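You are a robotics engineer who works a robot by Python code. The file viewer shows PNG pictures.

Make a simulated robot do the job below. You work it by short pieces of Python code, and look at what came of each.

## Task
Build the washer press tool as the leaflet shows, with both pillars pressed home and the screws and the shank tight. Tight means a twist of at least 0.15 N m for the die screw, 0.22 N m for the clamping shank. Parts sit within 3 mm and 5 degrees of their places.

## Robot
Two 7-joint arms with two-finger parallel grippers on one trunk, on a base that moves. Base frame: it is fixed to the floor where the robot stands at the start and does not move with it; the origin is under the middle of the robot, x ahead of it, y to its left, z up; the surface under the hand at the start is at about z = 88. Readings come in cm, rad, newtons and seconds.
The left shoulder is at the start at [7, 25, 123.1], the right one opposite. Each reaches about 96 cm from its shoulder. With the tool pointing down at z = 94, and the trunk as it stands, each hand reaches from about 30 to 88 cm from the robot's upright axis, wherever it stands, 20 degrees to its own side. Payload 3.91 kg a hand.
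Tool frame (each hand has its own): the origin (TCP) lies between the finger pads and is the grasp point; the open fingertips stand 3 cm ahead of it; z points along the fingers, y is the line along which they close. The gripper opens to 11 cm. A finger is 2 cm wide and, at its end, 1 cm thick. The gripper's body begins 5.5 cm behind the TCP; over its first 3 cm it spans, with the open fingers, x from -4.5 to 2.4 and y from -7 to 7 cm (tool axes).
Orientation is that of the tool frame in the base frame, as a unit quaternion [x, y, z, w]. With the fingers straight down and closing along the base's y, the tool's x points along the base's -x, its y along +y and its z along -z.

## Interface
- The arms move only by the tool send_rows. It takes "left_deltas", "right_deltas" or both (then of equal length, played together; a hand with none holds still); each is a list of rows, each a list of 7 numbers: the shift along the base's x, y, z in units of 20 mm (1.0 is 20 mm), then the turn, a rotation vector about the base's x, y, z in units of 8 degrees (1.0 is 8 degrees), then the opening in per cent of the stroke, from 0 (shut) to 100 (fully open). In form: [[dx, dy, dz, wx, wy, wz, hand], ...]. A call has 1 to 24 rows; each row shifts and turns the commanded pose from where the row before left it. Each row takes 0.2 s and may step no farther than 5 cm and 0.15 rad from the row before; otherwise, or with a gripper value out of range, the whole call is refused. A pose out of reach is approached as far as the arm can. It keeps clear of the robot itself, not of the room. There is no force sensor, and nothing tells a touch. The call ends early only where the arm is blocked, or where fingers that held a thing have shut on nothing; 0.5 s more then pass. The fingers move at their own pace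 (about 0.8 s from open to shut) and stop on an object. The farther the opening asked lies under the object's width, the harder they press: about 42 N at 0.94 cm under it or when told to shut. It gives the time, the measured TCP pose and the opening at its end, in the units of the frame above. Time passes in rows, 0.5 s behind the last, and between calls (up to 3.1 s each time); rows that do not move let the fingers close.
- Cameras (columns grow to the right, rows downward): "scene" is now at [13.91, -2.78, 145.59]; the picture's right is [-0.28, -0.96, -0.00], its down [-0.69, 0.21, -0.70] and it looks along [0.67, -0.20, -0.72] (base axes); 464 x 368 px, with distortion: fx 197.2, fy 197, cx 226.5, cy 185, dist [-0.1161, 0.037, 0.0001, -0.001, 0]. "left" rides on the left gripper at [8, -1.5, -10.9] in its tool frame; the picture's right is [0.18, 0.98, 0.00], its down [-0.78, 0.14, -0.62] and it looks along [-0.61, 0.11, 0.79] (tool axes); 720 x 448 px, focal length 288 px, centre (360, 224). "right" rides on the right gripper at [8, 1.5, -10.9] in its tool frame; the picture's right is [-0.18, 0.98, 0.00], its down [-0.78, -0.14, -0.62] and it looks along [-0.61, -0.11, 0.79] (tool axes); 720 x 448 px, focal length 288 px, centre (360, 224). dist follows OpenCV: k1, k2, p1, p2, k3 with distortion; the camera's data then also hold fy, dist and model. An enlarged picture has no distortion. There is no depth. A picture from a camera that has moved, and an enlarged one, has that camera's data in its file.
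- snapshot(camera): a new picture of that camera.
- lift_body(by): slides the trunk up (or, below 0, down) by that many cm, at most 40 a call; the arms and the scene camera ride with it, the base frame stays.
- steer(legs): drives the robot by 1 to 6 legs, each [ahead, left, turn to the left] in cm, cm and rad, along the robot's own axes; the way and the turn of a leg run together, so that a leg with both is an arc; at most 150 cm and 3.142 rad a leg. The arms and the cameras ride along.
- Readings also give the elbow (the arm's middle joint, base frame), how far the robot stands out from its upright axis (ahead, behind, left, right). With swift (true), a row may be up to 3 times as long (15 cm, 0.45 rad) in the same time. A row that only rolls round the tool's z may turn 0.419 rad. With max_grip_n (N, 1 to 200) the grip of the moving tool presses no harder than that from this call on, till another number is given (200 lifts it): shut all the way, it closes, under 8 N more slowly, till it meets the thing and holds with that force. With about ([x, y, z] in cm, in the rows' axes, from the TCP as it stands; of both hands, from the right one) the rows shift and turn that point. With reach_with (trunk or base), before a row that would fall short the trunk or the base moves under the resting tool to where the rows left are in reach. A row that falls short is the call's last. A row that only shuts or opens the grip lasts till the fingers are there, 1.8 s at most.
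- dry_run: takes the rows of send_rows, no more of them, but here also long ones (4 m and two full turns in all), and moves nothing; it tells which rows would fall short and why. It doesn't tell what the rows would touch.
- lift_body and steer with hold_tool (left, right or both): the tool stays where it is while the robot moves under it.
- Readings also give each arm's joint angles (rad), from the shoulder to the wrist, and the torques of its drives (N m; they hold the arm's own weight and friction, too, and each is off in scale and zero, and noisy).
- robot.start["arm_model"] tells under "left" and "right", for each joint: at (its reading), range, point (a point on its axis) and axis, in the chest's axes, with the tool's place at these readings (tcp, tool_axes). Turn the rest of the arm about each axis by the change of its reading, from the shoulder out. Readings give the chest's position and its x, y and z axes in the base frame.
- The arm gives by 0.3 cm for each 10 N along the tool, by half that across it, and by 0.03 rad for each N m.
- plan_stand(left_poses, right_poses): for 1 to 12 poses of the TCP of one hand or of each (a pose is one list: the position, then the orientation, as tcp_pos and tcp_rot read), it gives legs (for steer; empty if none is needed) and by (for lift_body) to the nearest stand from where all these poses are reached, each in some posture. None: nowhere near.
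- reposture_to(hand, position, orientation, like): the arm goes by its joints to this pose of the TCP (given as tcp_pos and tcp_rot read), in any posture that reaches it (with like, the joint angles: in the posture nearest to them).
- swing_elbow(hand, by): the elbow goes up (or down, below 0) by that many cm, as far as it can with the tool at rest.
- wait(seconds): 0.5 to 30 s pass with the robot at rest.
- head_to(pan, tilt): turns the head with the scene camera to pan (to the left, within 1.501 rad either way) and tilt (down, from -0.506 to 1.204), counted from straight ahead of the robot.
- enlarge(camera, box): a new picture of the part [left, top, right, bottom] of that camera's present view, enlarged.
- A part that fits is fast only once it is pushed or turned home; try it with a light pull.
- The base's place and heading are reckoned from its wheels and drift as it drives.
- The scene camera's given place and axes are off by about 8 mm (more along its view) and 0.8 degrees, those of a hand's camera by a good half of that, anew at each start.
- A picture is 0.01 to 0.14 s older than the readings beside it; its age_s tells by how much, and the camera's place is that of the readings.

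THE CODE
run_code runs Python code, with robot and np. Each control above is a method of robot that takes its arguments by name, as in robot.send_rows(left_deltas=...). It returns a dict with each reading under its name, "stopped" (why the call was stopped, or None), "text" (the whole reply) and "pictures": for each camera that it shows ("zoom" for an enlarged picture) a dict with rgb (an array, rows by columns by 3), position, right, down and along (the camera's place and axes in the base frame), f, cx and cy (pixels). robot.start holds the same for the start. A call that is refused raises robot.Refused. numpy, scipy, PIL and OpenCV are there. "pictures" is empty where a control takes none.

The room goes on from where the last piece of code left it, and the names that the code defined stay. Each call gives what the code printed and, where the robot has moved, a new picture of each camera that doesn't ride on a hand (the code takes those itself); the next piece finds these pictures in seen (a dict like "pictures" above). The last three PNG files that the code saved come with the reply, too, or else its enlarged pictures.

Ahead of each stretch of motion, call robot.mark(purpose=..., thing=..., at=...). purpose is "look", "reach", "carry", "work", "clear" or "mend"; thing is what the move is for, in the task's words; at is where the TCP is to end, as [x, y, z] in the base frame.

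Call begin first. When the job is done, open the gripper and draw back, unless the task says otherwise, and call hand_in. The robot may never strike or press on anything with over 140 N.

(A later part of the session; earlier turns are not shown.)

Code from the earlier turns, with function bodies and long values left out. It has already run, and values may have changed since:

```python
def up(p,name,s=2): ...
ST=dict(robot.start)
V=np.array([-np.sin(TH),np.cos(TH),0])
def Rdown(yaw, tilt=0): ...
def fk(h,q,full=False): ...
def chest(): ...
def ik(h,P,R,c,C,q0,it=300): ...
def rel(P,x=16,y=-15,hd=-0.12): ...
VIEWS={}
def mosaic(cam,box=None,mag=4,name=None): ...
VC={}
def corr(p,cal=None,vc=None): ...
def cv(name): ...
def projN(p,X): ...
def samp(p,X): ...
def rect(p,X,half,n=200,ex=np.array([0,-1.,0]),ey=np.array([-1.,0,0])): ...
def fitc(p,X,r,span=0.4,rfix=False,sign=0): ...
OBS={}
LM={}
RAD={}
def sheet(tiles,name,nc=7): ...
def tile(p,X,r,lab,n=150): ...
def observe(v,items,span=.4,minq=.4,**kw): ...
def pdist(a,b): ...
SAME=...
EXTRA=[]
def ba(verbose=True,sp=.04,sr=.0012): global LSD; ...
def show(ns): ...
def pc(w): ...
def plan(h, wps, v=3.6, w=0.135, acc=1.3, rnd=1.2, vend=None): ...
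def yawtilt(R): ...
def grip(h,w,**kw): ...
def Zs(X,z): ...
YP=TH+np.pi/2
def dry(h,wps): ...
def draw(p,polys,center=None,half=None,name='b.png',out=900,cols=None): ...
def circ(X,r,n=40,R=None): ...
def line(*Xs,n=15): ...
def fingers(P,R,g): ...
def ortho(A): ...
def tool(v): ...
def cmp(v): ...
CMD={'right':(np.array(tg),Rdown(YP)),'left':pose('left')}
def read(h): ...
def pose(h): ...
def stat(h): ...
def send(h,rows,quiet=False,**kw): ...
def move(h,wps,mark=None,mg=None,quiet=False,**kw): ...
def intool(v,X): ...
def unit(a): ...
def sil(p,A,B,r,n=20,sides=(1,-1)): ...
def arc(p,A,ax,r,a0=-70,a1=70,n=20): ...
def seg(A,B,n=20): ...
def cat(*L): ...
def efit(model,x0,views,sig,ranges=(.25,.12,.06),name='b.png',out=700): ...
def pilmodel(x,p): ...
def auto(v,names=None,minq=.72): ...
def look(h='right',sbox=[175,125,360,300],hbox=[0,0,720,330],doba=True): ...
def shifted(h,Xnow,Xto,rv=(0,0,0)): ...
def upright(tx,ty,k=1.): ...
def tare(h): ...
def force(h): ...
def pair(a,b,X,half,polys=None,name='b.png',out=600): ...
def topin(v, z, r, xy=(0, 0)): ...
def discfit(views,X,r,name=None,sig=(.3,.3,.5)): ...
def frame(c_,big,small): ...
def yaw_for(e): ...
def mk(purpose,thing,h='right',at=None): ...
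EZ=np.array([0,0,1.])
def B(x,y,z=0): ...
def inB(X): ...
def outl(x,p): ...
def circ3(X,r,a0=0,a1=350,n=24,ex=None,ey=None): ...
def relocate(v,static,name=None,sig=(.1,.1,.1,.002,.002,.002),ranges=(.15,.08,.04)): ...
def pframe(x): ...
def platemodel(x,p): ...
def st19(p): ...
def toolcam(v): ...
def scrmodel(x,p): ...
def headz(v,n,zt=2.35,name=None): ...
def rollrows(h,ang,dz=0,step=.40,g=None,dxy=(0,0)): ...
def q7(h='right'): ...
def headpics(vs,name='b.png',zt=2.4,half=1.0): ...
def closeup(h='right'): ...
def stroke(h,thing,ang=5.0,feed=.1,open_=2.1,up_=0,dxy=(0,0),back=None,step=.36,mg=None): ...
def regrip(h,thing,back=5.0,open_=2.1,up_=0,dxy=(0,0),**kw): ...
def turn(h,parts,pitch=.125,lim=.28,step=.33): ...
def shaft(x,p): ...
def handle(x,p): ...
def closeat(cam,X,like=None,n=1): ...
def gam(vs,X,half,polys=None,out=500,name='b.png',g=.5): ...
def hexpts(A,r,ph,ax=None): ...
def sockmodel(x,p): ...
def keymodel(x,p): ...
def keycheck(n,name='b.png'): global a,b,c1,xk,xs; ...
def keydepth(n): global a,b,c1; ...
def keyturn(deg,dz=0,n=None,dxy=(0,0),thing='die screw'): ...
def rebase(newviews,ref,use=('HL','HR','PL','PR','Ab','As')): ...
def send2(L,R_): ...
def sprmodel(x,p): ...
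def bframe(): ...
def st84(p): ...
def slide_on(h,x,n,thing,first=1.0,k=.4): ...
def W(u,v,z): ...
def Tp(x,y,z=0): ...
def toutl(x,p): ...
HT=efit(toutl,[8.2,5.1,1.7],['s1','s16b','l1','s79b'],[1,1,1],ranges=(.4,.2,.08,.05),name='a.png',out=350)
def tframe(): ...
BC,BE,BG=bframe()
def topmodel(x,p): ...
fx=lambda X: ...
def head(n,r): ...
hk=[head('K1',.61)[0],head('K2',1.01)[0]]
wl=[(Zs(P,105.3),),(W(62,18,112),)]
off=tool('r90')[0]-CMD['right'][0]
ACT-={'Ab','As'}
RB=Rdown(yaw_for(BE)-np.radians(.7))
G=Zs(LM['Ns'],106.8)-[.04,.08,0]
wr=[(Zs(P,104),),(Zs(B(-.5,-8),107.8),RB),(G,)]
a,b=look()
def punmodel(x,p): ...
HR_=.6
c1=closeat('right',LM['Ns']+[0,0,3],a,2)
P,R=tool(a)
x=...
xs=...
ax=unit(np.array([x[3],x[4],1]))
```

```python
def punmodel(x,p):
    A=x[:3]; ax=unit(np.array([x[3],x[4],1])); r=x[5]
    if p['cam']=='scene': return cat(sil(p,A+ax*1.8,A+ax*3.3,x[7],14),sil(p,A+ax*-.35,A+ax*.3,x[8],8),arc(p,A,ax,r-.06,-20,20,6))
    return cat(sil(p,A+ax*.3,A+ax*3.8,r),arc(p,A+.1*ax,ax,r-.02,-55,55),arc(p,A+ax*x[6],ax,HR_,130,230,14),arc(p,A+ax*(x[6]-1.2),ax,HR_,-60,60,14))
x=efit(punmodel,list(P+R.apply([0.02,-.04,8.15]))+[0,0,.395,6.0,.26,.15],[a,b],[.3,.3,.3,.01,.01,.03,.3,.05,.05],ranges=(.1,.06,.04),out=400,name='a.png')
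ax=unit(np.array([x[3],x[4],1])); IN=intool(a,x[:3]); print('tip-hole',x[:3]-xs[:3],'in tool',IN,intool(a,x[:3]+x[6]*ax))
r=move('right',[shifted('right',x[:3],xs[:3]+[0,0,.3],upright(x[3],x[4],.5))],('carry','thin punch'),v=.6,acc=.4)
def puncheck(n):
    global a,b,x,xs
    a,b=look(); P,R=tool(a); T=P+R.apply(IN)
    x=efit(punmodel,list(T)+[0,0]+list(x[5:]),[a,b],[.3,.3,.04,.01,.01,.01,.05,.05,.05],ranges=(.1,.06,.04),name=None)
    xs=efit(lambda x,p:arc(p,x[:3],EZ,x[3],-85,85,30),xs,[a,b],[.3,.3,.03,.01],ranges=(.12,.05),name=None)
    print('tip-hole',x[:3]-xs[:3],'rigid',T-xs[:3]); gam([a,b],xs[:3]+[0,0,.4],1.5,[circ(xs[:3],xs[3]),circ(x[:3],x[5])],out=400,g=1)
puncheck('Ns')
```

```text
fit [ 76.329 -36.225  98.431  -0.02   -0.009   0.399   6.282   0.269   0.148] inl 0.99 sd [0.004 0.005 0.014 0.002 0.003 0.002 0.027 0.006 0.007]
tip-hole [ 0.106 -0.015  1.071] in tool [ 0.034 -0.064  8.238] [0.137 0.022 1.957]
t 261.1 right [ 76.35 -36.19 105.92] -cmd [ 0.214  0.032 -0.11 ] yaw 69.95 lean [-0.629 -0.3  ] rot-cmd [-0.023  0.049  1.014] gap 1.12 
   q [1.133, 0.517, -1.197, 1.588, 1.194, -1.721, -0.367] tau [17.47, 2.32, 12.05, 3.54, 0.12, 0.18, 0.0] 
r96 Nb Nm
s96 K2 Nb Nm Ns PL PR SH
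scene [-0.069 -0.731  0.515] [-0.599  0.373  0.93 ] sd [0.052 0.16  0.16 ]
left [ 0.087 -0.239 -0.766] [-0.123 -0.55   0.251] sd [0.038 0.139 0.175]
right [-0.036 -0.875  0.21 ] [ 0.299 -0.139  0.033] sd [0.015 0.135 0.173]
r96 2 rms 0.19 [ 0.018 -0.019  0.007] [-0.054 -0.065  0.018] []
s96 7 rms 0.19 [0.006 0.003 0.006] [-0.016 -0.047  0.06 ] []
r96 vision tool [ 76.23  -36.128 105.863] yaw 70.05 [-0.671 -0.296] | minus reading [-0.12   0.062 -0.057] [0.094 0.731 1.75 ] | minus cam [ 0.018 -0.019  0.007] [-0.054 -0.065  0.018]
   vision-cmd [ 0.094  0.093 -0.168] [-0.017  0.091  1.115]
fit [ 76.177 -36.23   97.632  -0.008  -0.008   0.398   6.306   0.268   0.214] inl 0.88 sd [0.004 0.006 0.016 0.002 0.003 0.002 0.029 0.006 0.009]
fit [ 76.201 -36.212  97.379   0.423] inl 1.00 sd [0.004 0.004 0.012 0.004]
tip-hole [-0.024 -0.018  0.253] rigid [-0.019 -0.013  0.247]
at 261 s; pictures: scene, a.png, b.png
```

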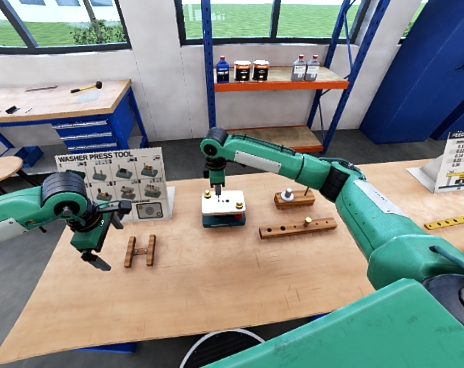

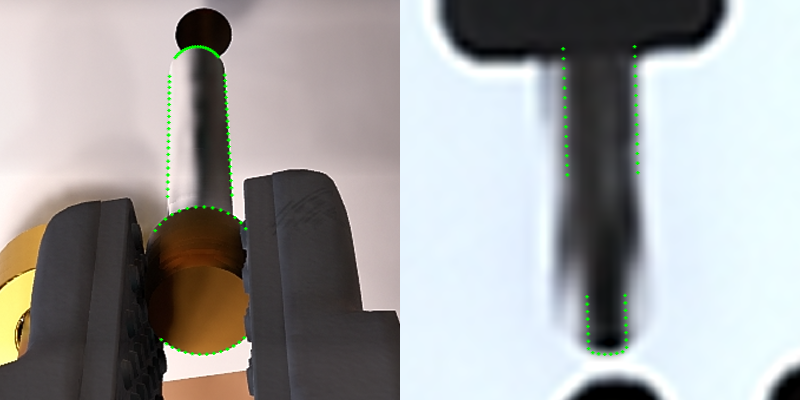

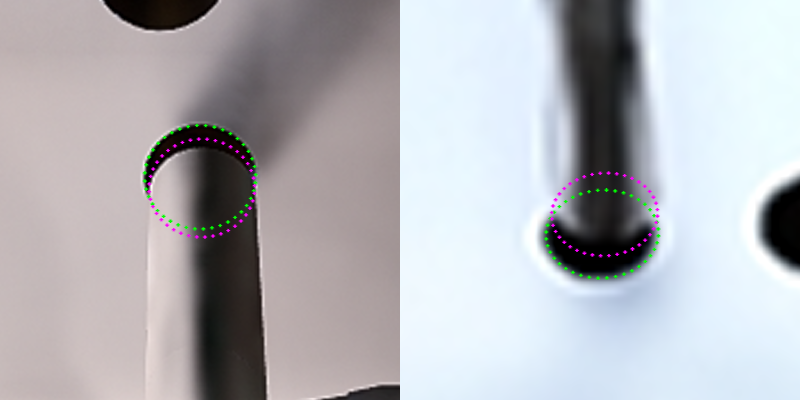

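```python
def lower_in(thing,dxy,first,total,h='right'):
    tare(h); P=CMD[h][0]+[dxy[0],dxy[1],0]; l0=read(h)[0][2]-CMD[h][0][2]
    move(h,[(P-[0,0,.12],),(P-[0,0,first],)],('carry',thing),v=.35,acc=.4,rnd=.03); F=force(h); lag=read(h)[0][2]-CMD[h][0][2]-l0
    if lag<.3 and F[2]>-5 and not ST['stopped']:
        move(h,[(P-[0,0,total],)],('carry',thing),v=.7,acc=.4,vend=.15); F=force(h)
lower_in('thin punch',(.02,.01),.85,5.2)
a,b=look(); P,R=tool(a); print(P[2]-2.125-LM['Ns'][2]); pair(a,b,LM['Ns']+[0,0,.8],3,[circ(LM['Ns'],.6)],out=450)
```

```text
t 262.2 right [ 76.41 -36.24 104.88] -cmd [ 0.254 -0.028 -0.3  ] yaw 69.95 lean [-0.535 -0.235] rot-cmd [ 0.042 -0.046  1.014] gap 1.12 
   q [1.121, 0.517, -1.203, 1.583, 1.183, -1.707, -0.37] tau [17.78, 1.23, 11.35, 3.09, 0.08, -0.07, 0.07] 
   force on the world [-0.622 -0.69  -0.546] dtau [ 0.31 -1.09 -0.7  -0.45 -0.04 -0.25  0.07]
t 264.4 right [ 76.26 -36.19 100.77] -cmd [ 0.104  0.022 -0.06 ] yaw 69.95 lean [-0.535 -0.235] rot-cmd [ 0.042 -0.046  1.014] gap 1.12 
   q [1.068, 0.508, -1.227, 1.543, 1.136, -1.642, -0.393] tau [17.36, 1.95, 11.65, 3.58, -0.25, 0.01, 0.1] 
   force on the world [ 0.516 -1.217 -0.561] dtau [-0.11 -0.37 -0.4   0.04 -0.37 -0.17  0.1 ]
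r97 Nb Nm
s97 K2 Nb Nm PL PR SH
scene [-0.068 -0.739  0.508] [-0.6    0.372  0.929] sd [0.052 0.16  0.16 ]
left [ 0.088 -0.233 -0.775] [-0.123 -0.55   0.25 ] sd [0.038 0.139 0.175]
right [-0.037 -0.866  0.202] [ 0.301 -0.137  0.033] sd [0.015 0.135 0.173]
r97 2 rms 0.16 [0.084 0.012 0.017] [-0.015 -0.102  0.048] []
s97 6 rms 0.14 [0.001 0.001 0.005] [-0.081 -0.066 -0.039] []
r97 vision tool [ 76.219 -36.147 100.777] yaw 70.09 [-0.582 -0.149] | minus reading [-0.041  0.043  0.007] [1.523 0.817 2.379] | minus cam [0.084 0.012 0.017] [-0.015 -0.102  0.048]
   vision-cmd [ 0.063  0.065 -0.053] [0.13 0.   1.15]
1.2594600031093677
at 264 s; pictures: scene, b.png
```

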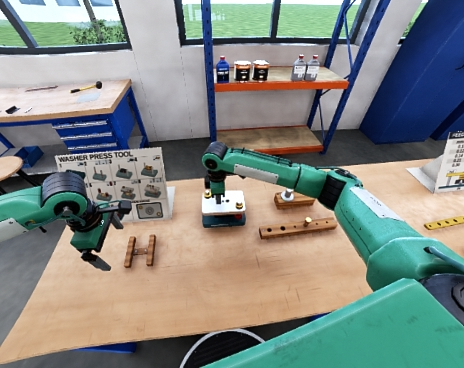

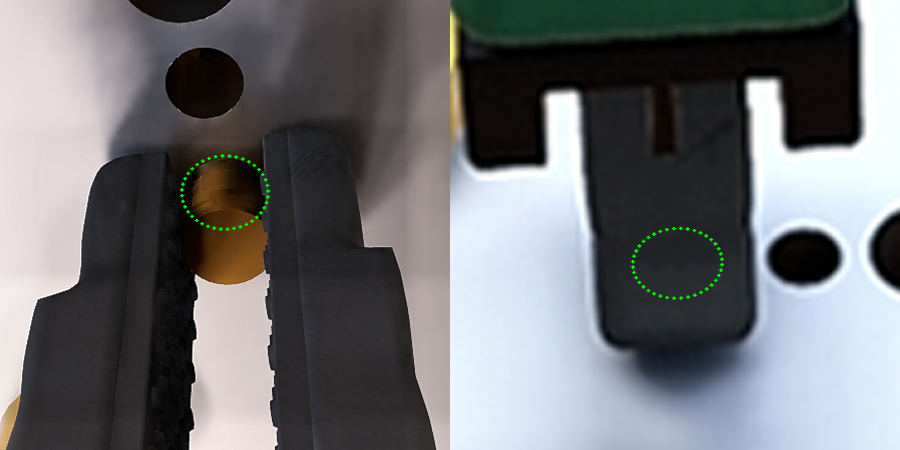

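```python
ACT.discard('Ns')
P=CMD['right'][0]; G=LM['K2']+[0,0,2.13]-[.04,.09,-.11]; RK=Rdown(YP-np.radians(.7))
mk('clear','thin punch'); r=grip('right',2.6,quiet=True)
r=move('right',[(Zs(P,105),),(Zs(B(8,-6),105),RK,3.4),(Zs(G,101.5),),(G,)],('reach','thick punch'),rnd=1.0,vend=.6)
LM['Js']=LM['Ns']+[0,0,1.22]; RAD['Js']=.61
a,b=look(); print(intool(a,LM['K2'])); up(VIEWS[a],'a.png',.3); q=draw(cv(b),[circ(LM['Js'],.61)],B(0,0,7),5,out=400)
```

```text
t 269.5 right [ 55.5  -64.77  96.8 ] -cmd [ 0.043  0.093 -0.155] yaw 73.17 lean [0.252 0.045] rot-cmd [ 0.043 -0.253  0.662] gap 3.5 
   q [0.733, 1.344, -1.155, 1.953, 1.244, -1.26, -0.773] tau [8.29, 18.21, 11.46, 2.47, -0.03, -0.04, 0.15] 
r98 K2 SH
s98 Nb Nm PL PR SH
scene [-0.068 -0.737  0.505] [-0.597  0.373  0.928] sd [0.052 0.16  0.16 ]
left [ 0.089 -0.232 -0.777] [-0.122 -0.55   0.248] sd [0.037 0.139 0.175]
right [-0.038 -0.864  0.2  ] [ 0.3   -0.135  0.032] sd [0.015 0.135 0.173]
r98 2 rms 0.27 [-0.011  0.049  0.027] [ 0.145  0.364 -0.555] []
s98 5 rms 0.16 [0.002 0.002 0.004] [ 0.057 -0.044 -0.14 ] []
r98 vision tool [ 55.45  -64.77   96.774] yaw 73.26 [0.372 0.021] | minus reading [-0.05   0.    -0.026] [-0.414 -2.086  1.621] | minus cam [-0.011  0.049  0.027] [ 0.145  0.364 -0.555]
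   vision-cmd [-0.007  0.093 -0.18 ] [ 0.019 -0.372  0.755]
[-0.003 -0.037  2.062]
at 270 s; pictures: scene, a.png, b.png
```

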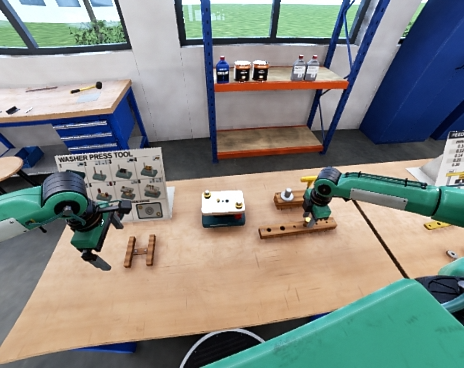

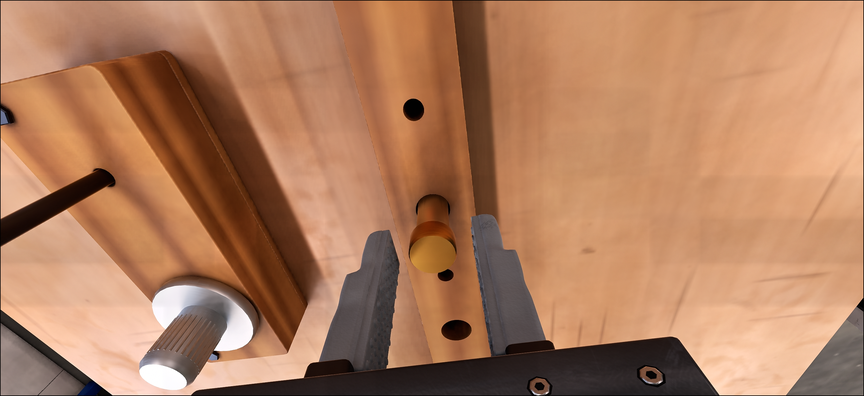

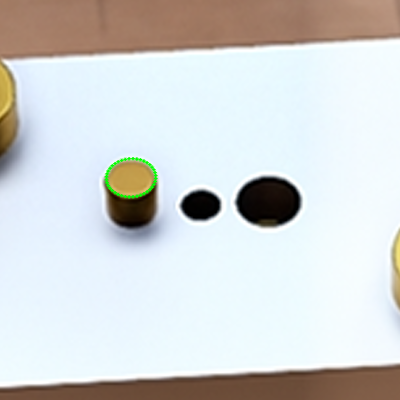

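```python
ACT.discard('K2')
mk('reach','thick punch'); r=grip('right',0)
P=CMD['right'][0]; G=Zs(LM['Nb'],106.35)-[.11,.10,0]
wr=[(Zs(P,104),),(Zs(B(1,-9),107.4),RB),(Zs(G,107.0),),(G,)]
r=move('right',wr,('carry','thick punch'),rnd=1.0,vend=.5)
a,b=look(); P,R=tool(a); HR_=1.0
def punmodel(x,p):
    A=x[:3]; ax=unit(np.array([x[3],x[4],1])); r=x[5]
    if p['cam']=='scene': return cat(arc(p,A,ax,r-.06,-50,50,14))
    return cat(sil(p,A+ax*.3,A+ax*3.8,r),arc(p,A+.1*ax,ax,r-.02,-55,55),arc(p,A+ax*x[6],ax,HR_,130,230,14),arc(p,A+ax*(x[6]-1.2),ax,HR_,-60,60,14))
x=efit(punmodel,list(P+R.apply([0,0,8.15]))+[0,0,.795,6.1],[a,b],[.3,.3,.05,.005,.005,.02,.05],ranges=(.12,.06,.04),out=400,name='a.png')
xs=efit(lambda x,p:arc(p,x[:3],EZ,x[3],-85,85,30),list(LM['Nb'])+[.825],[a,b],[.3,.3,.03,.01],ranges=(.12,.05),name=None)
ax=unit(np.array([x[3],x[4],1])); IN=intool(a,x[:3]); print('tip-hole',x[:3]-xs[:3],'in tool',IN,intool(a,x[:3]+x[6]*ax)); gam([a,b],xs[:3]+[0,0,1],2.5,[circ(xs[:3],xs[3]),circ(x[:3],x[5])],out=450,g=1)
```

```text
t 270.1 right [ 55.48 -64.75  96.88] -cmd [ 0.023  0.113 -0.075] yaw 73.17 lean [0.252 0.045] rot-cmd [ 0.043 -0.253  0.662] gap 2.01 
   q [0.735, 1.344, -1.154, 1.953, 1.248, -1.262, -0.775] tau [8.35, 18.32, 11.54, 2.65, 0.08, -0.01, 0.04] 
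t 274.9 right [ 75.02 -39.35 106.17] -cmd [ 0.133  0.123 -0.18 ] yaw 69.80 lean [ 0.066 -0.094] rot-cmd [-0.094 -0.065  0.855] gap 2.01 
   q [1.124, 0.602, -1.19, 1.651, 1.21, -1.707, -0.382] tau [17.16, 3.32, 13.69, 3.9, 0.03, 0.15, -0.01] 
r99 Nb
s99 Nb Nm PL PR SH
scene [-0.069 -0.735  0.508] [-0.597  0.373  0.928] sd [0.051 0.16  0.16 ]
left [ 0.089 -0.234 -0.774] [-0.123 -0.55   0.248] sd [0.037 0.139 0.175]
right [-0.037 -0.866  0.202] [ 0.3   -0.135  0.032] sd [0.015 0.135 0.173]
r99 1 rms 0.10 [ 0.029 -0.039 -0.008] [-0.137 -0.102  0.001] []
s99 5 rms 0.21 [0.001 0.002 0.005] [ 0.037 -0.004 -0.03 ] []
r99 vision tool [ 74.954 -39.238 106.189] yaw 69.81 [ 0.078 -0.154] | minus reading [-0.066  0.112  0.019] [-1.05  -0.216  0.175] | minus cam [ 0.029 -0.039 -0.008] [-0.137 -0.102  0.001]
   vision-cmd [ 0.067  0.235 -0.161] [-0.155 -0.077  0.865]
fit [ 74.936 -39.32   97.993  -0.002   0.001   0.794   6.127] inl 0.98 sd [0.005 0.006 0.013 0.001 0.002 0.002 0.02 ]
fit [ 74.976 -39.379  97.426   0.82 ] inl 1.00 sd [0.004 0.004 0.012 0.004]
tip-hole [-0.041  0.059  0.567] in tool [0.066 0.007 8.196] [0.078 0.009 2.069]
at 275 s; pictures: scene, a.png, b.png
```

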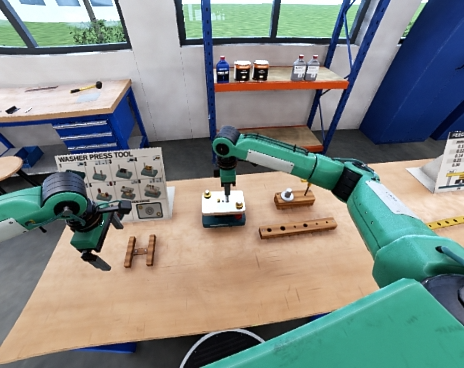

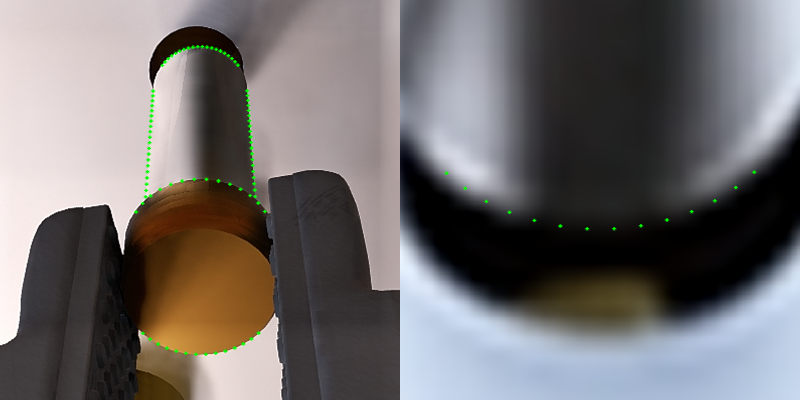

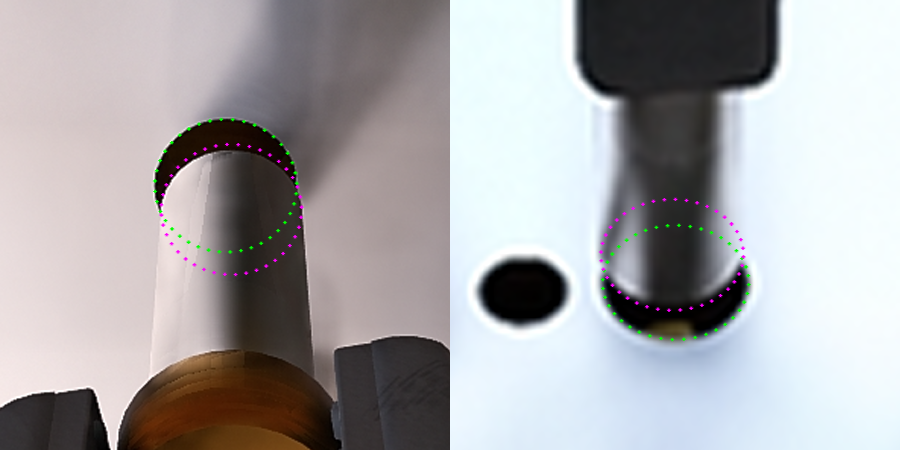

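```python
lower_in('thick punch',(.035,-.05),1.2,106.189-(97.41+1.22+2.065)+.08)
a,b=look(); P,R=tool(a); print(P[2]-2.065-LM['Nb'][2]); pair(a,b,LM['Nb']+[0,0,.8],3,[circ(LM['Nb'],1.0)],out=400)
def shk(x,p):
    A=np.array([x[0],x[1],0]); return cat(arc(p,Zs(A,x[2]),EZ,x[3],0,350,30),sil(p,Zs(A,x[2]-3.2),Zs(A,x[2]-1),x[4]),arc(p,Zs(A,x[5]),EZ,x[6],-140,140,40),arc(p,Zs(A,x[7]),EZ,x[6],-50,50,20))
xsh=efit(shk,list(LM['SH'])+[1.05,1.25,92.95,2.7,92.4],['r12','r90','r93','r98','s1'],[1]*8,ranges=(.3,.15,.06),name='a.png',out=280)
```

```text
t 276.1 right [ 75.07 -39.31 105.04] -cmd [ 0.148  0.213 -0.11 ] yaw 69.80 lean [ 0.16  -0.028] rot-cmd [-0.03  -0.159  0.855] gap 2.01 
   q [1.108, 0.602, -1.197, 1.642, 1.196, -1.686, -0.391] tau [16.94, 3.68, 12.29, 3.65, -0.18, -0.19, 0.08] 
   force on the world [-0.554 -1.647 -1.835] dtau [-0.22  0.36 -1.4  -0.25 -0.21 -0.34  0.09]
t 278.2 right [ 75.01 -39.42 100.84] -cmd [0.088 0.103 0.064] yaw 69.89 lean [0. 0.] rot-cmd [0.    0.    0.949] gap 2.01 
   q [1.054, 0.592, -1.22, 1.606, 1.147, -1.62, -0.412] tau [15.47, 3.51, 10.65, 3.81, -0.1, 0.07, -0.04] 
   force on the world [-0.153 -0.315 -5.463] dtau [-1.69  0.19 -3.04 -0.09 -0.13 -0.08 -0.03]
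r100 PR
s100 Nm PL PR SH
scene [-0.074 -0.738  0.505] [-0.596  0.376  0.929] sd [0.051 0.16  0.16 ]
left [ 0.087 -0.232 -0.775] [-0.125 -0.55   0.25 ] sd [0.037 0.139 0.175]
right [-0.036 -0.868  0.199] [ 0.296 -0.137  0.033] sd [0.015 0.135 0.173]
r100 1 rms 0.18 [-0.109 -0.051 -0.023] [ 0.014 -0.012 -0.041] []
s100 4 rms 0.16 [ 0.007 -0.004 -0.002] [ 0.081 -0.073 -0.096] []
r100 vision tool [ 74.97  -39.346 100.694] yaw 69.89 [ 0.1   -0.004] | minus reading [-0.04   0.074 -0.146] [-0.069 -1.744  0.069] | minus cam [-0.109 -0.051 -0.023] [ 0.014 -0.012 -0.041]
   vision-cmd [ 0.048  0.177 -0.082] [-0.005 -0.1    0.953]
1.20689014005697
fit [ 69.909 -65.578  96.911   1.051   1.273  93.111   2.698  92.346] inl 0.96 sd [0.002 0.001 0.002 0.001 0.001 0.002 0.001 0.003]
at 278 s; pictures: scene, b.png, a.png
```

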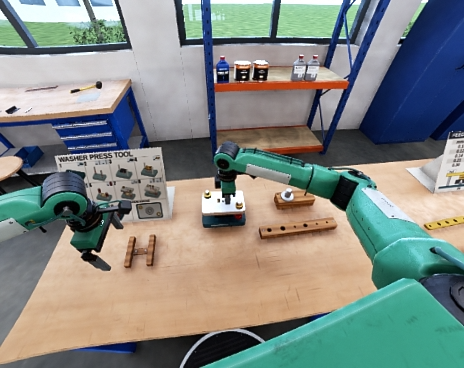

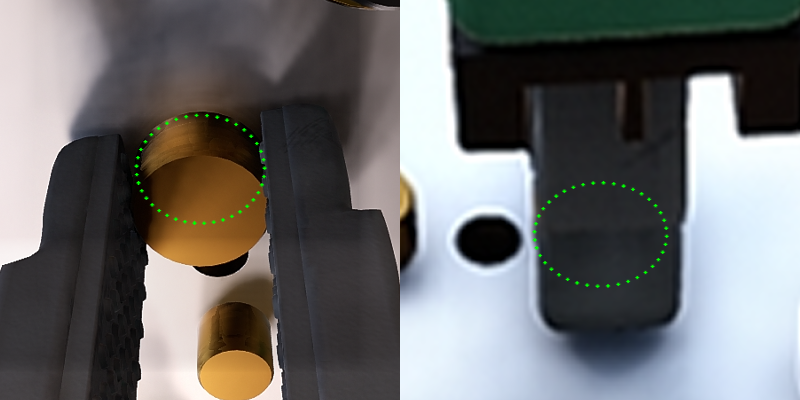

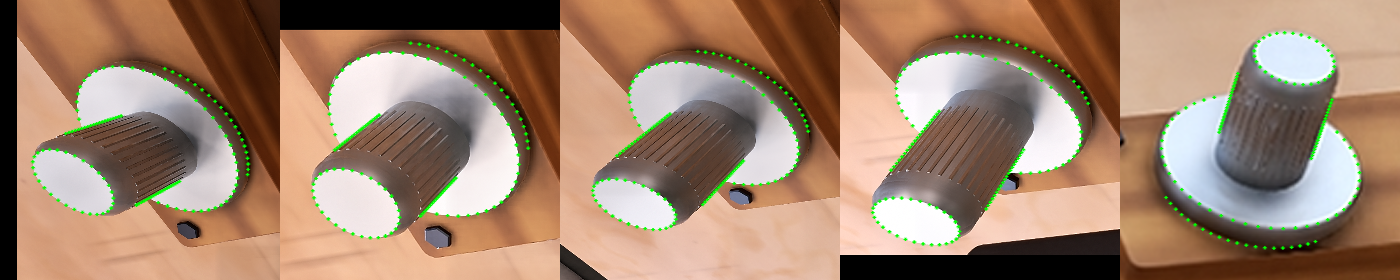

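```python
ACT.discard('Nb')
P=CMD['right'][0]; G=LM['SH']+[0,0,.85]-[.04,.1,-.1]
mk('clear','thick punch'); r=grip('right',3.4,quiet=True)
r=move('right',[(Zs(P,105),),(Zs(B(10,2),105),RK,4.2),(Zs(G+2.5*V,102),),(Zs(G+.3*V,99.5),),(G,)],('reach','clamping shank'),rnd=.8,vend=.5)
LM['Jb']=LM['Nb']+[0,0,1.22]; RAD['Jb']=1.01; ACT|={'Js','Jb'}; SAME.append(['Js','Jb']); EXTRA.append(lambda c,L:[(L['Jb'][2]-L['Nm'][2]-1.21)/.02] if 'Jb' in L else [])
a,b=look(); print(intool(a,LM['SH'])); up(VIEWS[a],'a.png',.3); q=draw(cv(b),[circ(LM['Js'],.61),circ(LM['Jb'],1.01)],B(0,0,7),5,out=400); print([inB(LM[n]) for n in('Js','Nm','Jb')])
```

```text
t 282.8 right [ 69.89 -65.54  97.73] -cmd [ 0.009  0.136 -0.123] yaw 73.17 lean [0.092 0.068] rot-cmd [ 0.068 -0.092  0.662] gap 4.21 
   q [0.934, 1.03, -1.136, 1.539, 1.258, -1.431, -0.937] tau [13.49, 12.36, 12.88, 2.89, 0.01, 0.03, 0.09] 
r101 
s101 Jb Js Nm PL PR
scene [-0.074 -0.738  0.505] [-0.596  0.376  0.929] sd [0.051 0.16  0.159]
left [ 0.087 -0.232 -0.775] [-0.125 -0.55   0.25 ] sd [0.037 0.139 0.174]
right [-0.036 -0.868  0.199] [ 0.296 -0.137  0.033] sd [0.015 0.135 0.172]
s101 5 rms 0.07 [ 0.003 -0.001  0.003] [-0.018 -0.115 -0.009] []
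r101 vision tool [ 69.882 -65.667  97.792] yaw 73.26 [0.116 0.035] | minus reading [-0.008 -0.127  0.062] [-0.587 -0.419  1.677] | minus cam [0. 0. 0.] [0. 0. 0.]
   vision-cmd [ 0.001  0.009 -0.062] [ 0.034 -0.116  0.758]
[-0.097 -0.009  0.888]
[array([-1.708, -0.048,  8.057]), array([ 0.005, -0.033,  6.847]), array([ 1.727, -0.069,  8.057])]
at 283 s; pictures: scene, a.png, b.png
```

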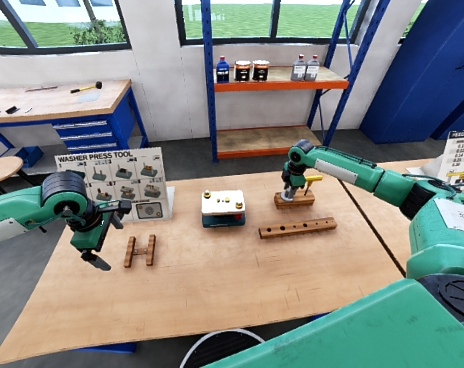

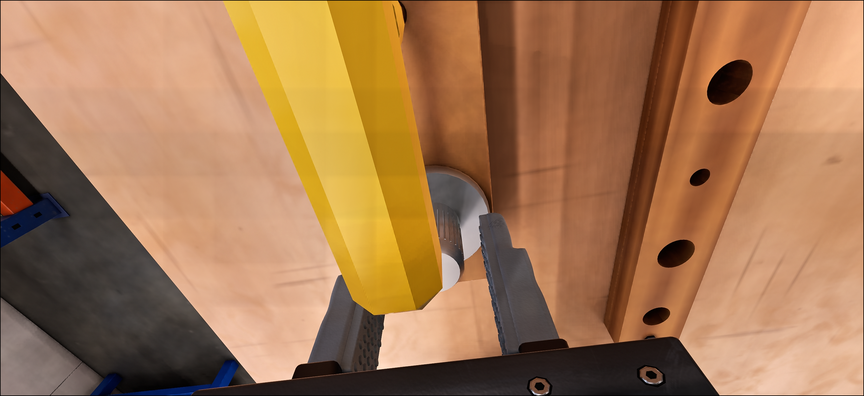

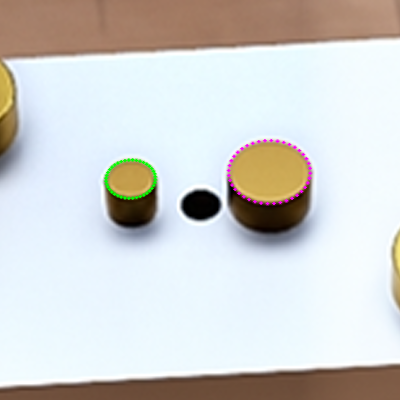

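```python
P,R=tool(a); ex,ey=R.apply([1,0,0]),R.apply([0,1,0])
y=efit(lambda x,p:cat(circ3(Zs(x,96.91),1.05,60,130,14,ex,ey),circ3(Zs(x,93.11),2.7,10,85,24,ex,ey)),LM['SH'][:2],[a],[.3,.3],ranges=(.15,.06),name='a.png',out=350); d=intool(a,Zs(y,96.91)); print(d)
ACT.discard('SH'); dw=Zs(R.apply([d[0],d[1],0]),0)
mk('reach','clamping shank'); r=send('right',([list(dw/2)+[0,0,0,pc(3.3)]] if np.linalg.norm(dw)>.06 else [])+[[0,0,0,0,0,0,0]])
P=CMD['right'][0]; YW=np.radians(196); G=Zs(LM['Nm'],106.6)-[.06,.13,0]
wr=[(Zs(P,102.3),),(Zs(P+5*V,106),),(Zs(B(6,3),108.2),Rdown(np.radians(175))),(Zs(G,107.8),Rdown(YW)),(G,)]
dry('right',wr)
r=move('right',wr,('carry','clamping shank'),rnd=.6,vend=.5,acc=1.0)
a,b=look(); up(VIEWS[a],'b.png',.3); P,R=tool(a)
pl=mosaic('left',[0,0,720,330],3,'l103'); up(pl,'c.png',.4)
```

```text
fit [ 69.885 -65.601] inl 1.00 sd [0.002 0.004]
[-0.063  0.018  0.882]
t 284.0 right [ 69.99 -65.52  97.74] -cmd [ 0.108  0.091 -0.113] yaw 73.33 lean [0.276 0.205] rot-cmd [ 0.203 -0.277  0.822] gap 2.42 
   q [0.932, 1.03, -1.134, 1.541, 1.258, -1.429, -0.937] tau [12.9, 14.74, 12.0, 2.83, -0.04, -0.16, 0.04] 
every row is in reach
t 290.3 right [ 75.65 -37.92 106.5 ] -cmd [ 0.136 -0.015 -0.1  ] yaw -163.32 lean [-0.033  0.227] rot-cmd [0.227 0.032 0.682] gap 2.42 
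   q [1.23, 0.593, -1.332, 1.628, 1.292, -1.625, -2.555] tau [18.94, 2.02, 14.88, 3.23, 0.24, 0.21, 0.02] 
r102 
s102 Js Nm PL PR
scene [-0.074 -0.738  0.505] [-0.596  0.376  0.929] sd [0.051 0.16  0.159]
left [ 0.087 -0.232 -0.775] [-0.125 -0.55   0.25 ] sd [0.037 0.139 0.174]
right [-0.036 -0.868  0.199] [ 0.296 -0.137  0.033] sd [0.015 0.135 0.172]
s102 4 rms 0.12 [ 0.004  0.001 -0.001] [-0.036 -0.028  0.155] []
r102 vision tool [ 75.639 -37.919 106.551] yaw -163.37 [-0.031  0.212] | minus reading [-0.011  0.001  0.051] [-0.264 -0.027 -0.972] | minus cam [0. 0. 0.] [0. 0. 0.]
   vision-cmd [ 0.125 -0.013 -0.049] [0.212 0.03  0.626]
at 290 s; pictures: scene, a.png, b.png, c.png
```

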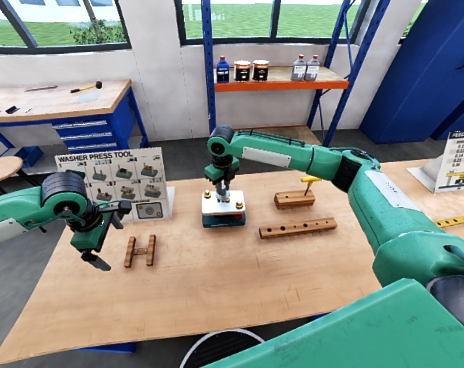

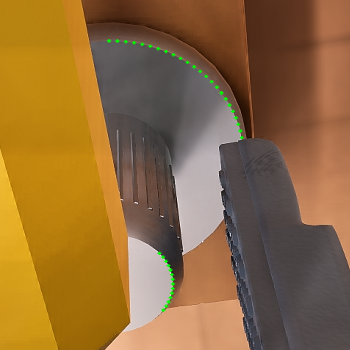

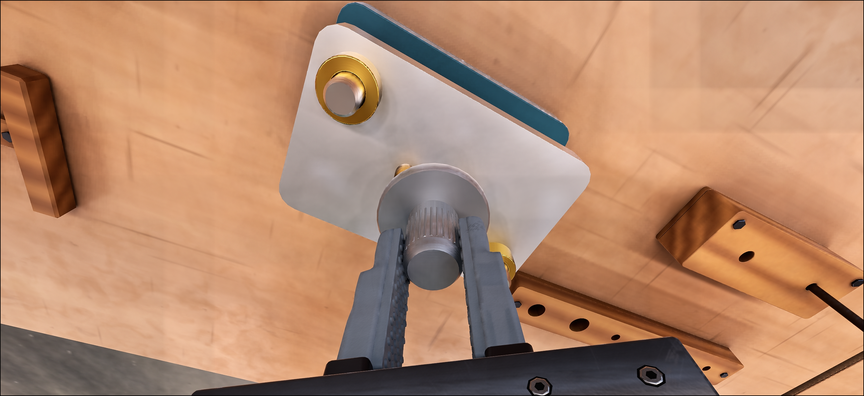

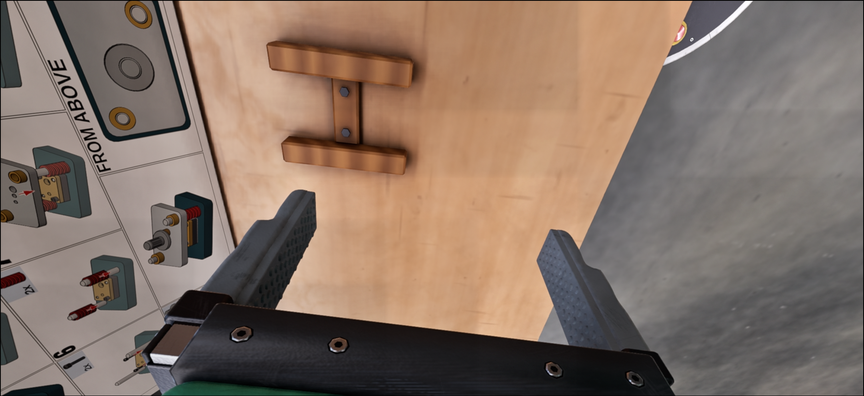

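```python
BC,BE,BG=bframe()
def top2(x,p):
    C,e,g,n=pframe(x); T=lambda a_,b_,c_=0:C+a_*e+b_*g+c_*n
    if p['cam']=='scene': return cat(circ3(T(0,0),.5,ex=e,ey=g),seg(T(-2,HT[1]),T(7,HT[1])),seg(T(HT[0],1),T(HT[0],4)),seg(T(-HT[0],-4),T(-HT[0],3)),seg(T(-7,-HT[1]),T(7,-HT[1])))
    return cat(circ3(T(0,0),.5,ex=e,ey=g),circ3(T(1.7,0),.825,ex=e,ey=g),seg(T(-5,HT[1]),T(5,HT[1])),seg(T(-6,-HT[1]),T(5,-HT[1])))
xt=efit(top2,[0,0,6.83,0,0,0],['s101','s93','r94','r96'],[1,1,1,.003,.003,.1],ranges=(.12,.05),name=None)
TC,TE,TG,TN=pframe(xt); print(TC-LM['Nm'])
def sttop(p): return cat(seg(Tp(-7,HT[1]),Tp(7,HT[1]),30),seg(Tp(-HT[0],-4),Tp(-HT[0],4)),seg(Tp(HT[0],-2),Tp(HT[0],4)),seg(Tp(-7,-HT[1]),Tp(-1.5,-HT[1])),circ3(LM['PL'],.655))
relocate(a,sttop,'a.png'); cmp(a)
def shmodel(x,p):
    A=np.array(x[:3]); ax=unit(np.array([x[3],x[4],1]))   # A: centre of the flange's top
    if p['cam']=='scene': return cat(arc(p,A-.66*ax,ax,x[5],-85,85,40))
    return cat(arc(p,A+3.8*ax,ax,1.05,0,350,30),arc(p,A,ax,2.7,-100,100,40))
P,R=tool(a); x=efit(shmodel,list(P+R.apply([0,0,4.68]))+[0,0,2.75],[a,b],[.3,.3,.1,.005,.005,.05],ranges=(.15,.08,.04),out=450)
ax=unit(np.array([x[3],x[4],1])); print('flange-hole',x[:3]-TC,'in tool',intool(a,x[:3]),intool(a,x[:3]+3.8*ax))
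gam([b],TC+[0,0,2],4,[circ(TC,.5),circ(x[:3]-3*ax,.5)],name='c.png',g=1)
```

```text
fit [-0.007 -0.019  6.795 -0.004  0.009 -0.004] inl 0.85 sd [0.002 0.002 0.005 0.001 0.001 0.001]
[ 0.015  0.007 -0.039]
fit [-0.016 -0.006 -0.041 -0.001  0.     0.002] inl 0.98 sd [0.013 0.012 0.009 0.001 0.001 0.   ]
r102 vision tool [ 75.653 -37.882 106.591] yaw -163.51 [-0.028  0.268] | minus reading [0.003 0.038 0.091] [ 0.713 -0.076 -3.299] | minus cam [0.014 0.036 0.04 ] [ 0.977 -0.05  -2.327]
fit [ 75.714 -37.841 101.898  -0.005  -0.003   2.792] inl 0.95 sd [0.004 0.003 0.009 0.002 0.001 0.008]
flange-hole [ 0.125 -0.073  4.516] in tool [ 0.066 -0.001  4.693] [ 0.049 -0.01   0.893]
at 290 s; pictures: a.png, b.png, c.png
```

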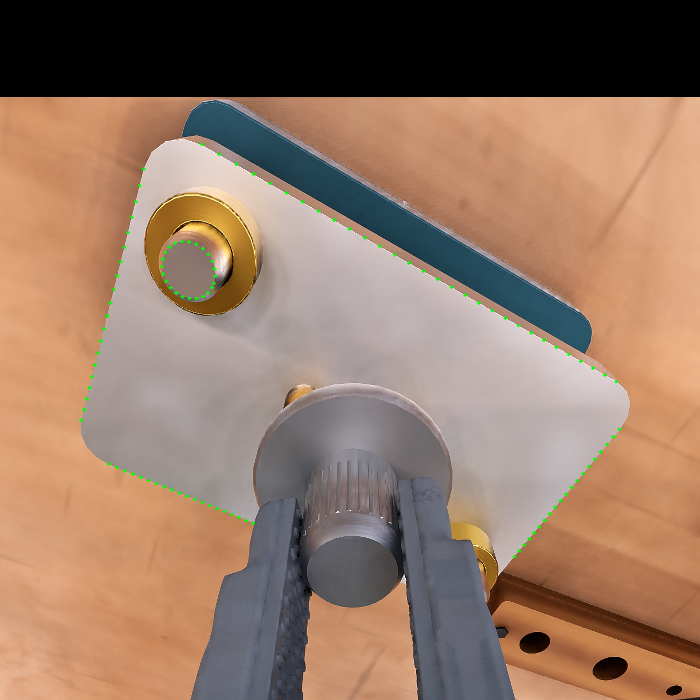

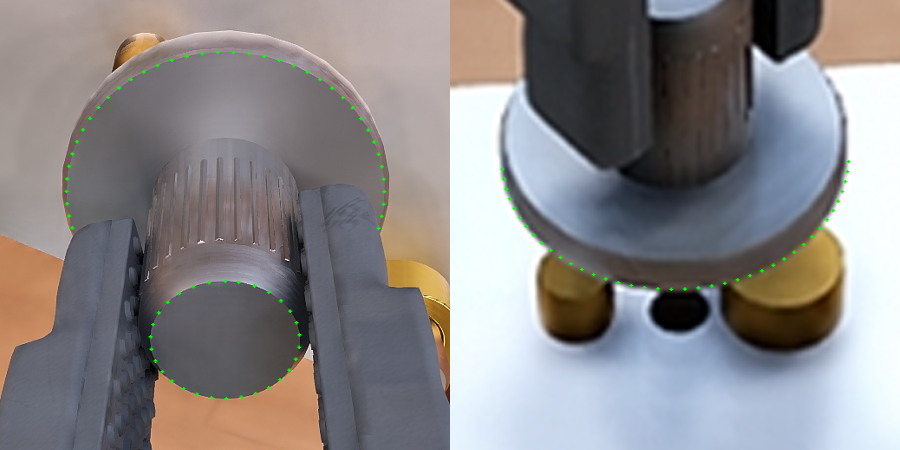

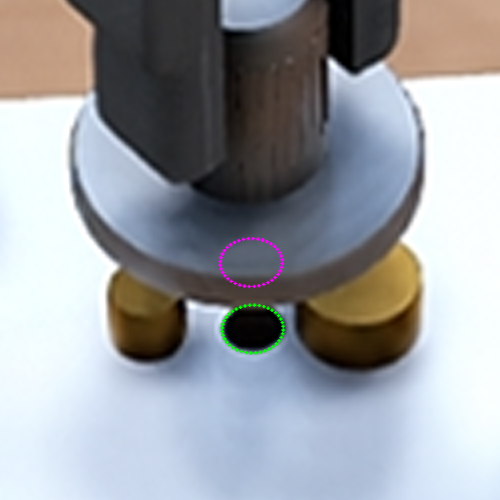

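```python
IN=intool(a,x[:3]); tare('right')
r=move('right',[shifted('right',x[:3],TC+[0,0,3.0],upright(x[3],x[4],.5))],('carry','clamping shank'),v=.5,acc=.4); F=force('right')
def shcheck(name='b.png'):
    global a,b,x
    a,b=look(); relocate(a,sttop); P,R=tool(a)
    x=efit(shmodel,list(P+R.apply(IN))+[0,0,2.79],[a,b],[.3,.3,.1,.005,.005,.02],ranges=(.15,.08,.04),out=350,name=name); print('flange-hole',x[:3]-TC,'in tool',intool(a,x[:3]))
ACT-={'Js','Jb','Nm'}
shcheck()
```

```text
t 291.6 right [ 75.43 -37.86 105.04] -cmd [ 0.03  -0.036 -0.045] yaw -163.32 lean [-0.033  0.227] rot-cmd [ 0.328 -0.097  0.681] gap 2.42 
   q [1.21, 0.592, -1.34, 1.623, 1.274, -1.604, -2.557] tau [18.51, 1.68, 14.03, 2.88, 0.11, 0.24, 0.09] 
   force on the world [ 0.607 -0.141 -1.923] dtau [-0.43 -0.34 -0.85 -0.35 -0.13  0.03  0.07]
r103 
s103 PL PR
scene [-0.074 -0.738  0.505] [-0.596  0.376  0.929] sd [0.051 0.16  0.159]
left [ 0.087 -0.232 -0.776] [-0.125 -0.55   0.25 ] sd [0.037 0.139 0.174]
right [-0.036 -0.868  0.199] [ 0.296 -0.137  0.033] sd [0.015 0.135 0.172]
s103 2 rms 0.15 [ 0.005  0.002 -0.001] [-0.005 -0.028  0.16 ] []
r103 vision tool [ 75.641 -37.805 104.886] yaw -163.29 [-0.134  0.194] | minus reading [ 0.211  0.055 -0.154] [-0.577  1.761  0.554] | minus cam [0. 0. 0.] [0. 0. 0.]
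   vision-cmd [ 0.241  0.019 -0.199] [0.295 0.004 0.713]
fit [-0.048  0.11  -0.172 -0.    -0.003  0.003] inl 0.95 sd [0.021 0.023 0.014 0.001 0.001 0.001]
fit [ 75.682 -37.853 100.343  -0.004  -0.002   2.856] inl 0.88 sd [0.005 0.003 0.011 0.002 0.001 0.009]
flange-hole [ 0.093 -0.085  2.961] in tool [0.05  0.    4.738]
at 292 s; pictures: scene, b.png
```

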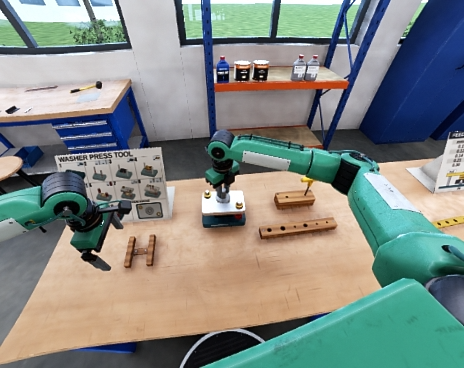

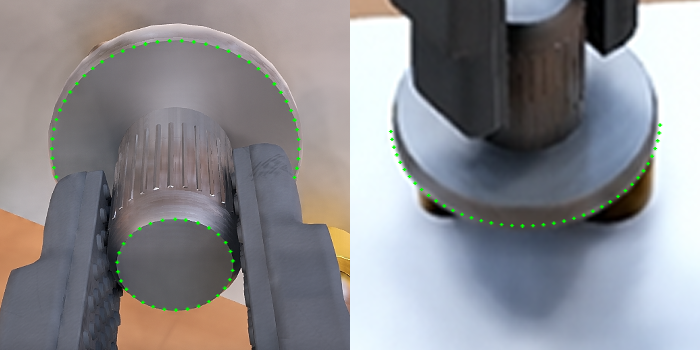

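```python
def sttop(p): return cat(seg(Tp(-7,HT[1]),Tp(7,HT[1]),30),seg(Tp(-HT[0],-4),Tp(-HT[0],4)),seg(Tp(HT[0],-1),Tp(HT[0],4)),seg(Tp(-7,-HT[1]),Tp(-1.5,-HT[1])),circ3(LM['PL'],.655))
def avgvc(v):
    VC[v]=np.zeros(6); VC[v][:3]=.5*(np.array(VIEWS[v]['st'][VIEWS[v]['cam']+'_tcp_pos'])-tool(v)[0])
avgvc(a); relocate(a,sttop,ranges=(.2,.1,.05)); relocate(a,sttop,'a.png',ranges=(.08,.04)); cmp(a); P,R=tool(a)
print('rigid',P+R.apply(IN)-TC)
x=efit(shmodel,list(P+R.apply(IN))+[0,0,2.79],[a,b],[.3,.3,.1,.005,.005,.005],ranges=(.15,.08,.04),out=450); print('flange-hole',x[:3]-TC,'in tool',intool(a,x[:3]))
xo=efit(shmodel,x,[b],[.3,.3,.001,.005,.005,.005],ranges=(.15,.08,.04),name=None); print('scene only',xo[:3]-TC)
```

```text
fit [ 0.086  0.04  -0.137 -0.001  0.001  0.004] inl 0.98 sd [0.012 0.01  0.009 0.    0.001 0.   ]
fit [ 0.006  0.006 -0.004 -0.     0.     0.   ] inl 0.98 sd [0.012 0.011 0.009 0.    0.001 0.   ]
r103 vision tool [ 75.451 -37.831 105.093] yaw -163.50 [-0.072  0.278] | minus reading [0.021 0.029 0.053] [ 0.882  0.684 -3.142] | minus cam [-0.191 -0.026  0.207] [ 1.457 -1.078 -3.697]
rigid [-0.081 -0.021  3.018]
fit [ 75.507 -37.792 100.399  -0.004  -0.003   2.791] inl 0.93 sd [0.004 0.002 0.007 0.001 0.001 0.004]
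flange-hole [-0.082 -0.024  3.017] in tool [0.064 0.001 4.694]
fit [ 75.494 -37.786 100.399  -0.004  -0.003   2.788] inl 0.88 sd [0.011 0.009 0.001 0.005 0.005 0.005]
scene only [-0.095 -0.018  3.017]
at 292 s; pictures: a.png, b.png
```

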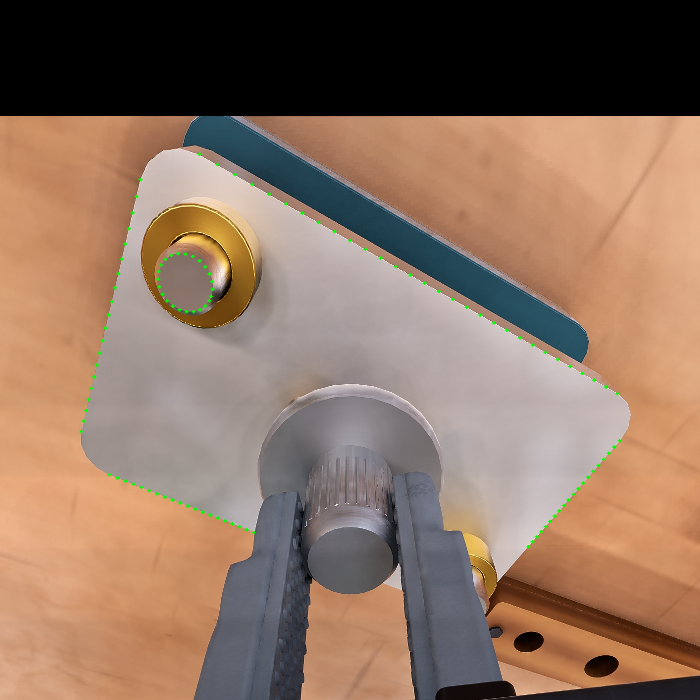

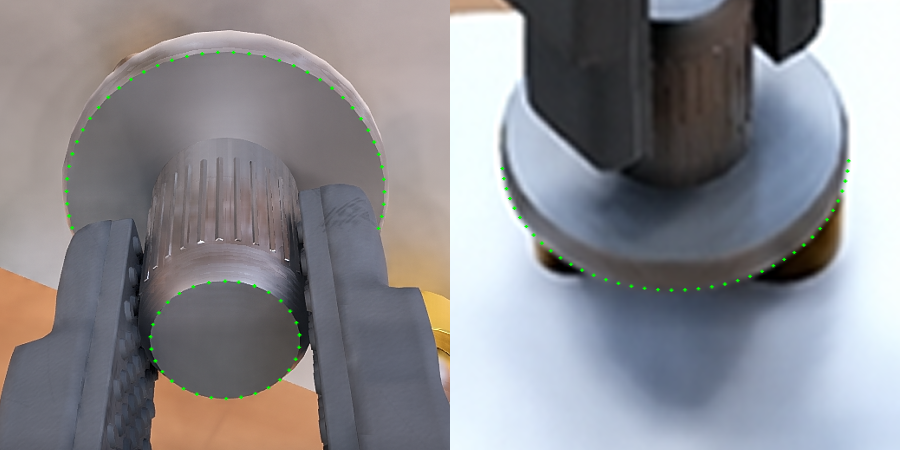

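```python
def shcheck(name='b.png',st=None):
    global a,b,x
    a,b=look(doba=False); auto(b); ba(False,.06,.0012); avgvc(a); relocate(a,st or sttop,ranges=(.2,.1,.05)); relocate(a,st or sttop,ranges=(.08,.04)); P,R=tool(a)
    x=efit(shmodel,list(P+R.apply(IN))+[0,0,2.79],[a,b],[.3,.3,.1,.005,.005,.005],ranges=(.15,.08,.04),out=350,name=name); print('flange-hole',x[:3]-TC,'in tool',intool(a,x[:3]),'tool-cmd',P-CMD['right'][0])
tare('right'); P=CMD['right'][0]+[.055,.015,0]
r=move('right',[(P-[0,0,.12],),(P-[0,0,.62],)],('carry','clamping shank'),v=.2,acc=.3,rnd=.02); F=force('right')
shcheck()
```

```text
t 292.4 right [ 75.55 -37.76 104.61] -cmd [0.095 0.049 0.145] yaw -163.32 lean [-0.033  0.227] rot-cmd [ 0.328 -0.097  0.681] gap 2.42 
   q [1.204, 0.588, -1.344, 1.618, 1.269, -1.597, -2.56] tau [17.0, 2.64, 11.52, 2.27, -0.16, 0.0, 0.02] 
   force on the world [ 0.085 -1.666 -4.797] dtau [-1.51  0.96 -2.51 -0.61 -0.27 -0.24 -0.07]
s104 PL PR
fit [-0.035  0.147 -0.027 -0.002 -0.004  0.006] inl 0.90 sd [0.014 0.013 0.009 0.001 0.001 0.   ]
fit [-0.01   0.009  0.005 -0.    -0.001  0.   ] inl 0.91 sd [0.014 0.013 0.009 0.001 0.001 0.   ]
fit [ 75.601 -37.799  99.911  -0.001  -0.003   2.795] inl 0.93 sd [0.003 0.002 0.007 0.001 0.001 0.004]
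flange-hole [ 0.012 -0.031  2.529] in tool [0.054 0.001 4.712] tool-cmd [ 0.112 -0.029  0.158]
at 292 s; pictures: scene, b.png
```

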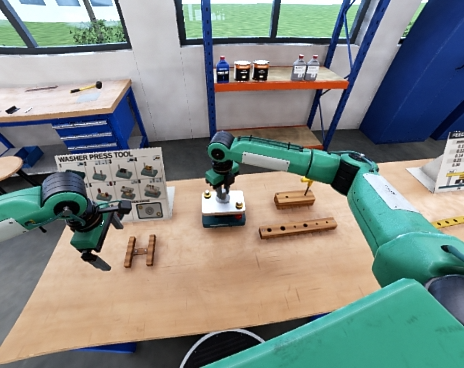

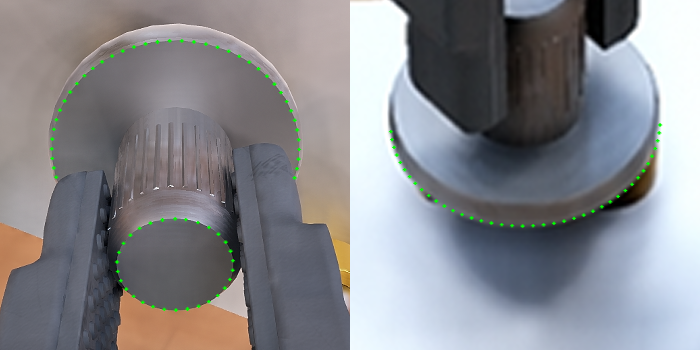

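```python
mk('work','clamping shank'); v0=closeup(); r=send('right',rollrows('right',5.2,-.16,.34)); F=force('right'); print(ST['right_elbow']); v1=closeup()
a,b=look(doba=False); up(VIEWS[a],'a.png',.3); auto(b); ba(False,.06,.0012)
def flangez(b,z0):
    y=efit(lambda y,p:shmodel([TC[0],TC[1]+y[1],TC[2]+y[0],0,0,2.79],p),[z0,0],[b],[1,.1],ranges=(.15,.08,.04),name=None); return y[0]
print(flangez('s104',2.5),flangez(b,2.4)); headpics([v0,v1],zt=2.5,half=1.6)
```

```text
t 296.2 right [ 75.61 -37.89 104.32] -cmd [ 0.155 -0.081  0.015] yaw -101.20 lean [-0.177 -0.145] rot-cmd [-0.044  0.049  0.743] gap 2.42 
   q [0.946, 0.485, -0.958, 1.611, 1.016, -1.836, 2.525] tau [14.4, 0.74, 8.78, 4.44, 0.67, 0.1, 0.12] 
   force on the world [-3.509  2.695 -7.752] dtau [-4.11 -0.94 -5.25  1.56  0.56 -0.14  0.03]
[48.04, -61.27, 114.81]
s107 PL PR
fit [ 2.525 -0.014] inl 0.90 sd [0.011 0.008]
fit [ 2.393 -0.022] inl 0.93 sd [0.011 0.008]
2.5247999801985 2.3931237667433627
at 296 s; pictures: scene, a.png, b.png
```

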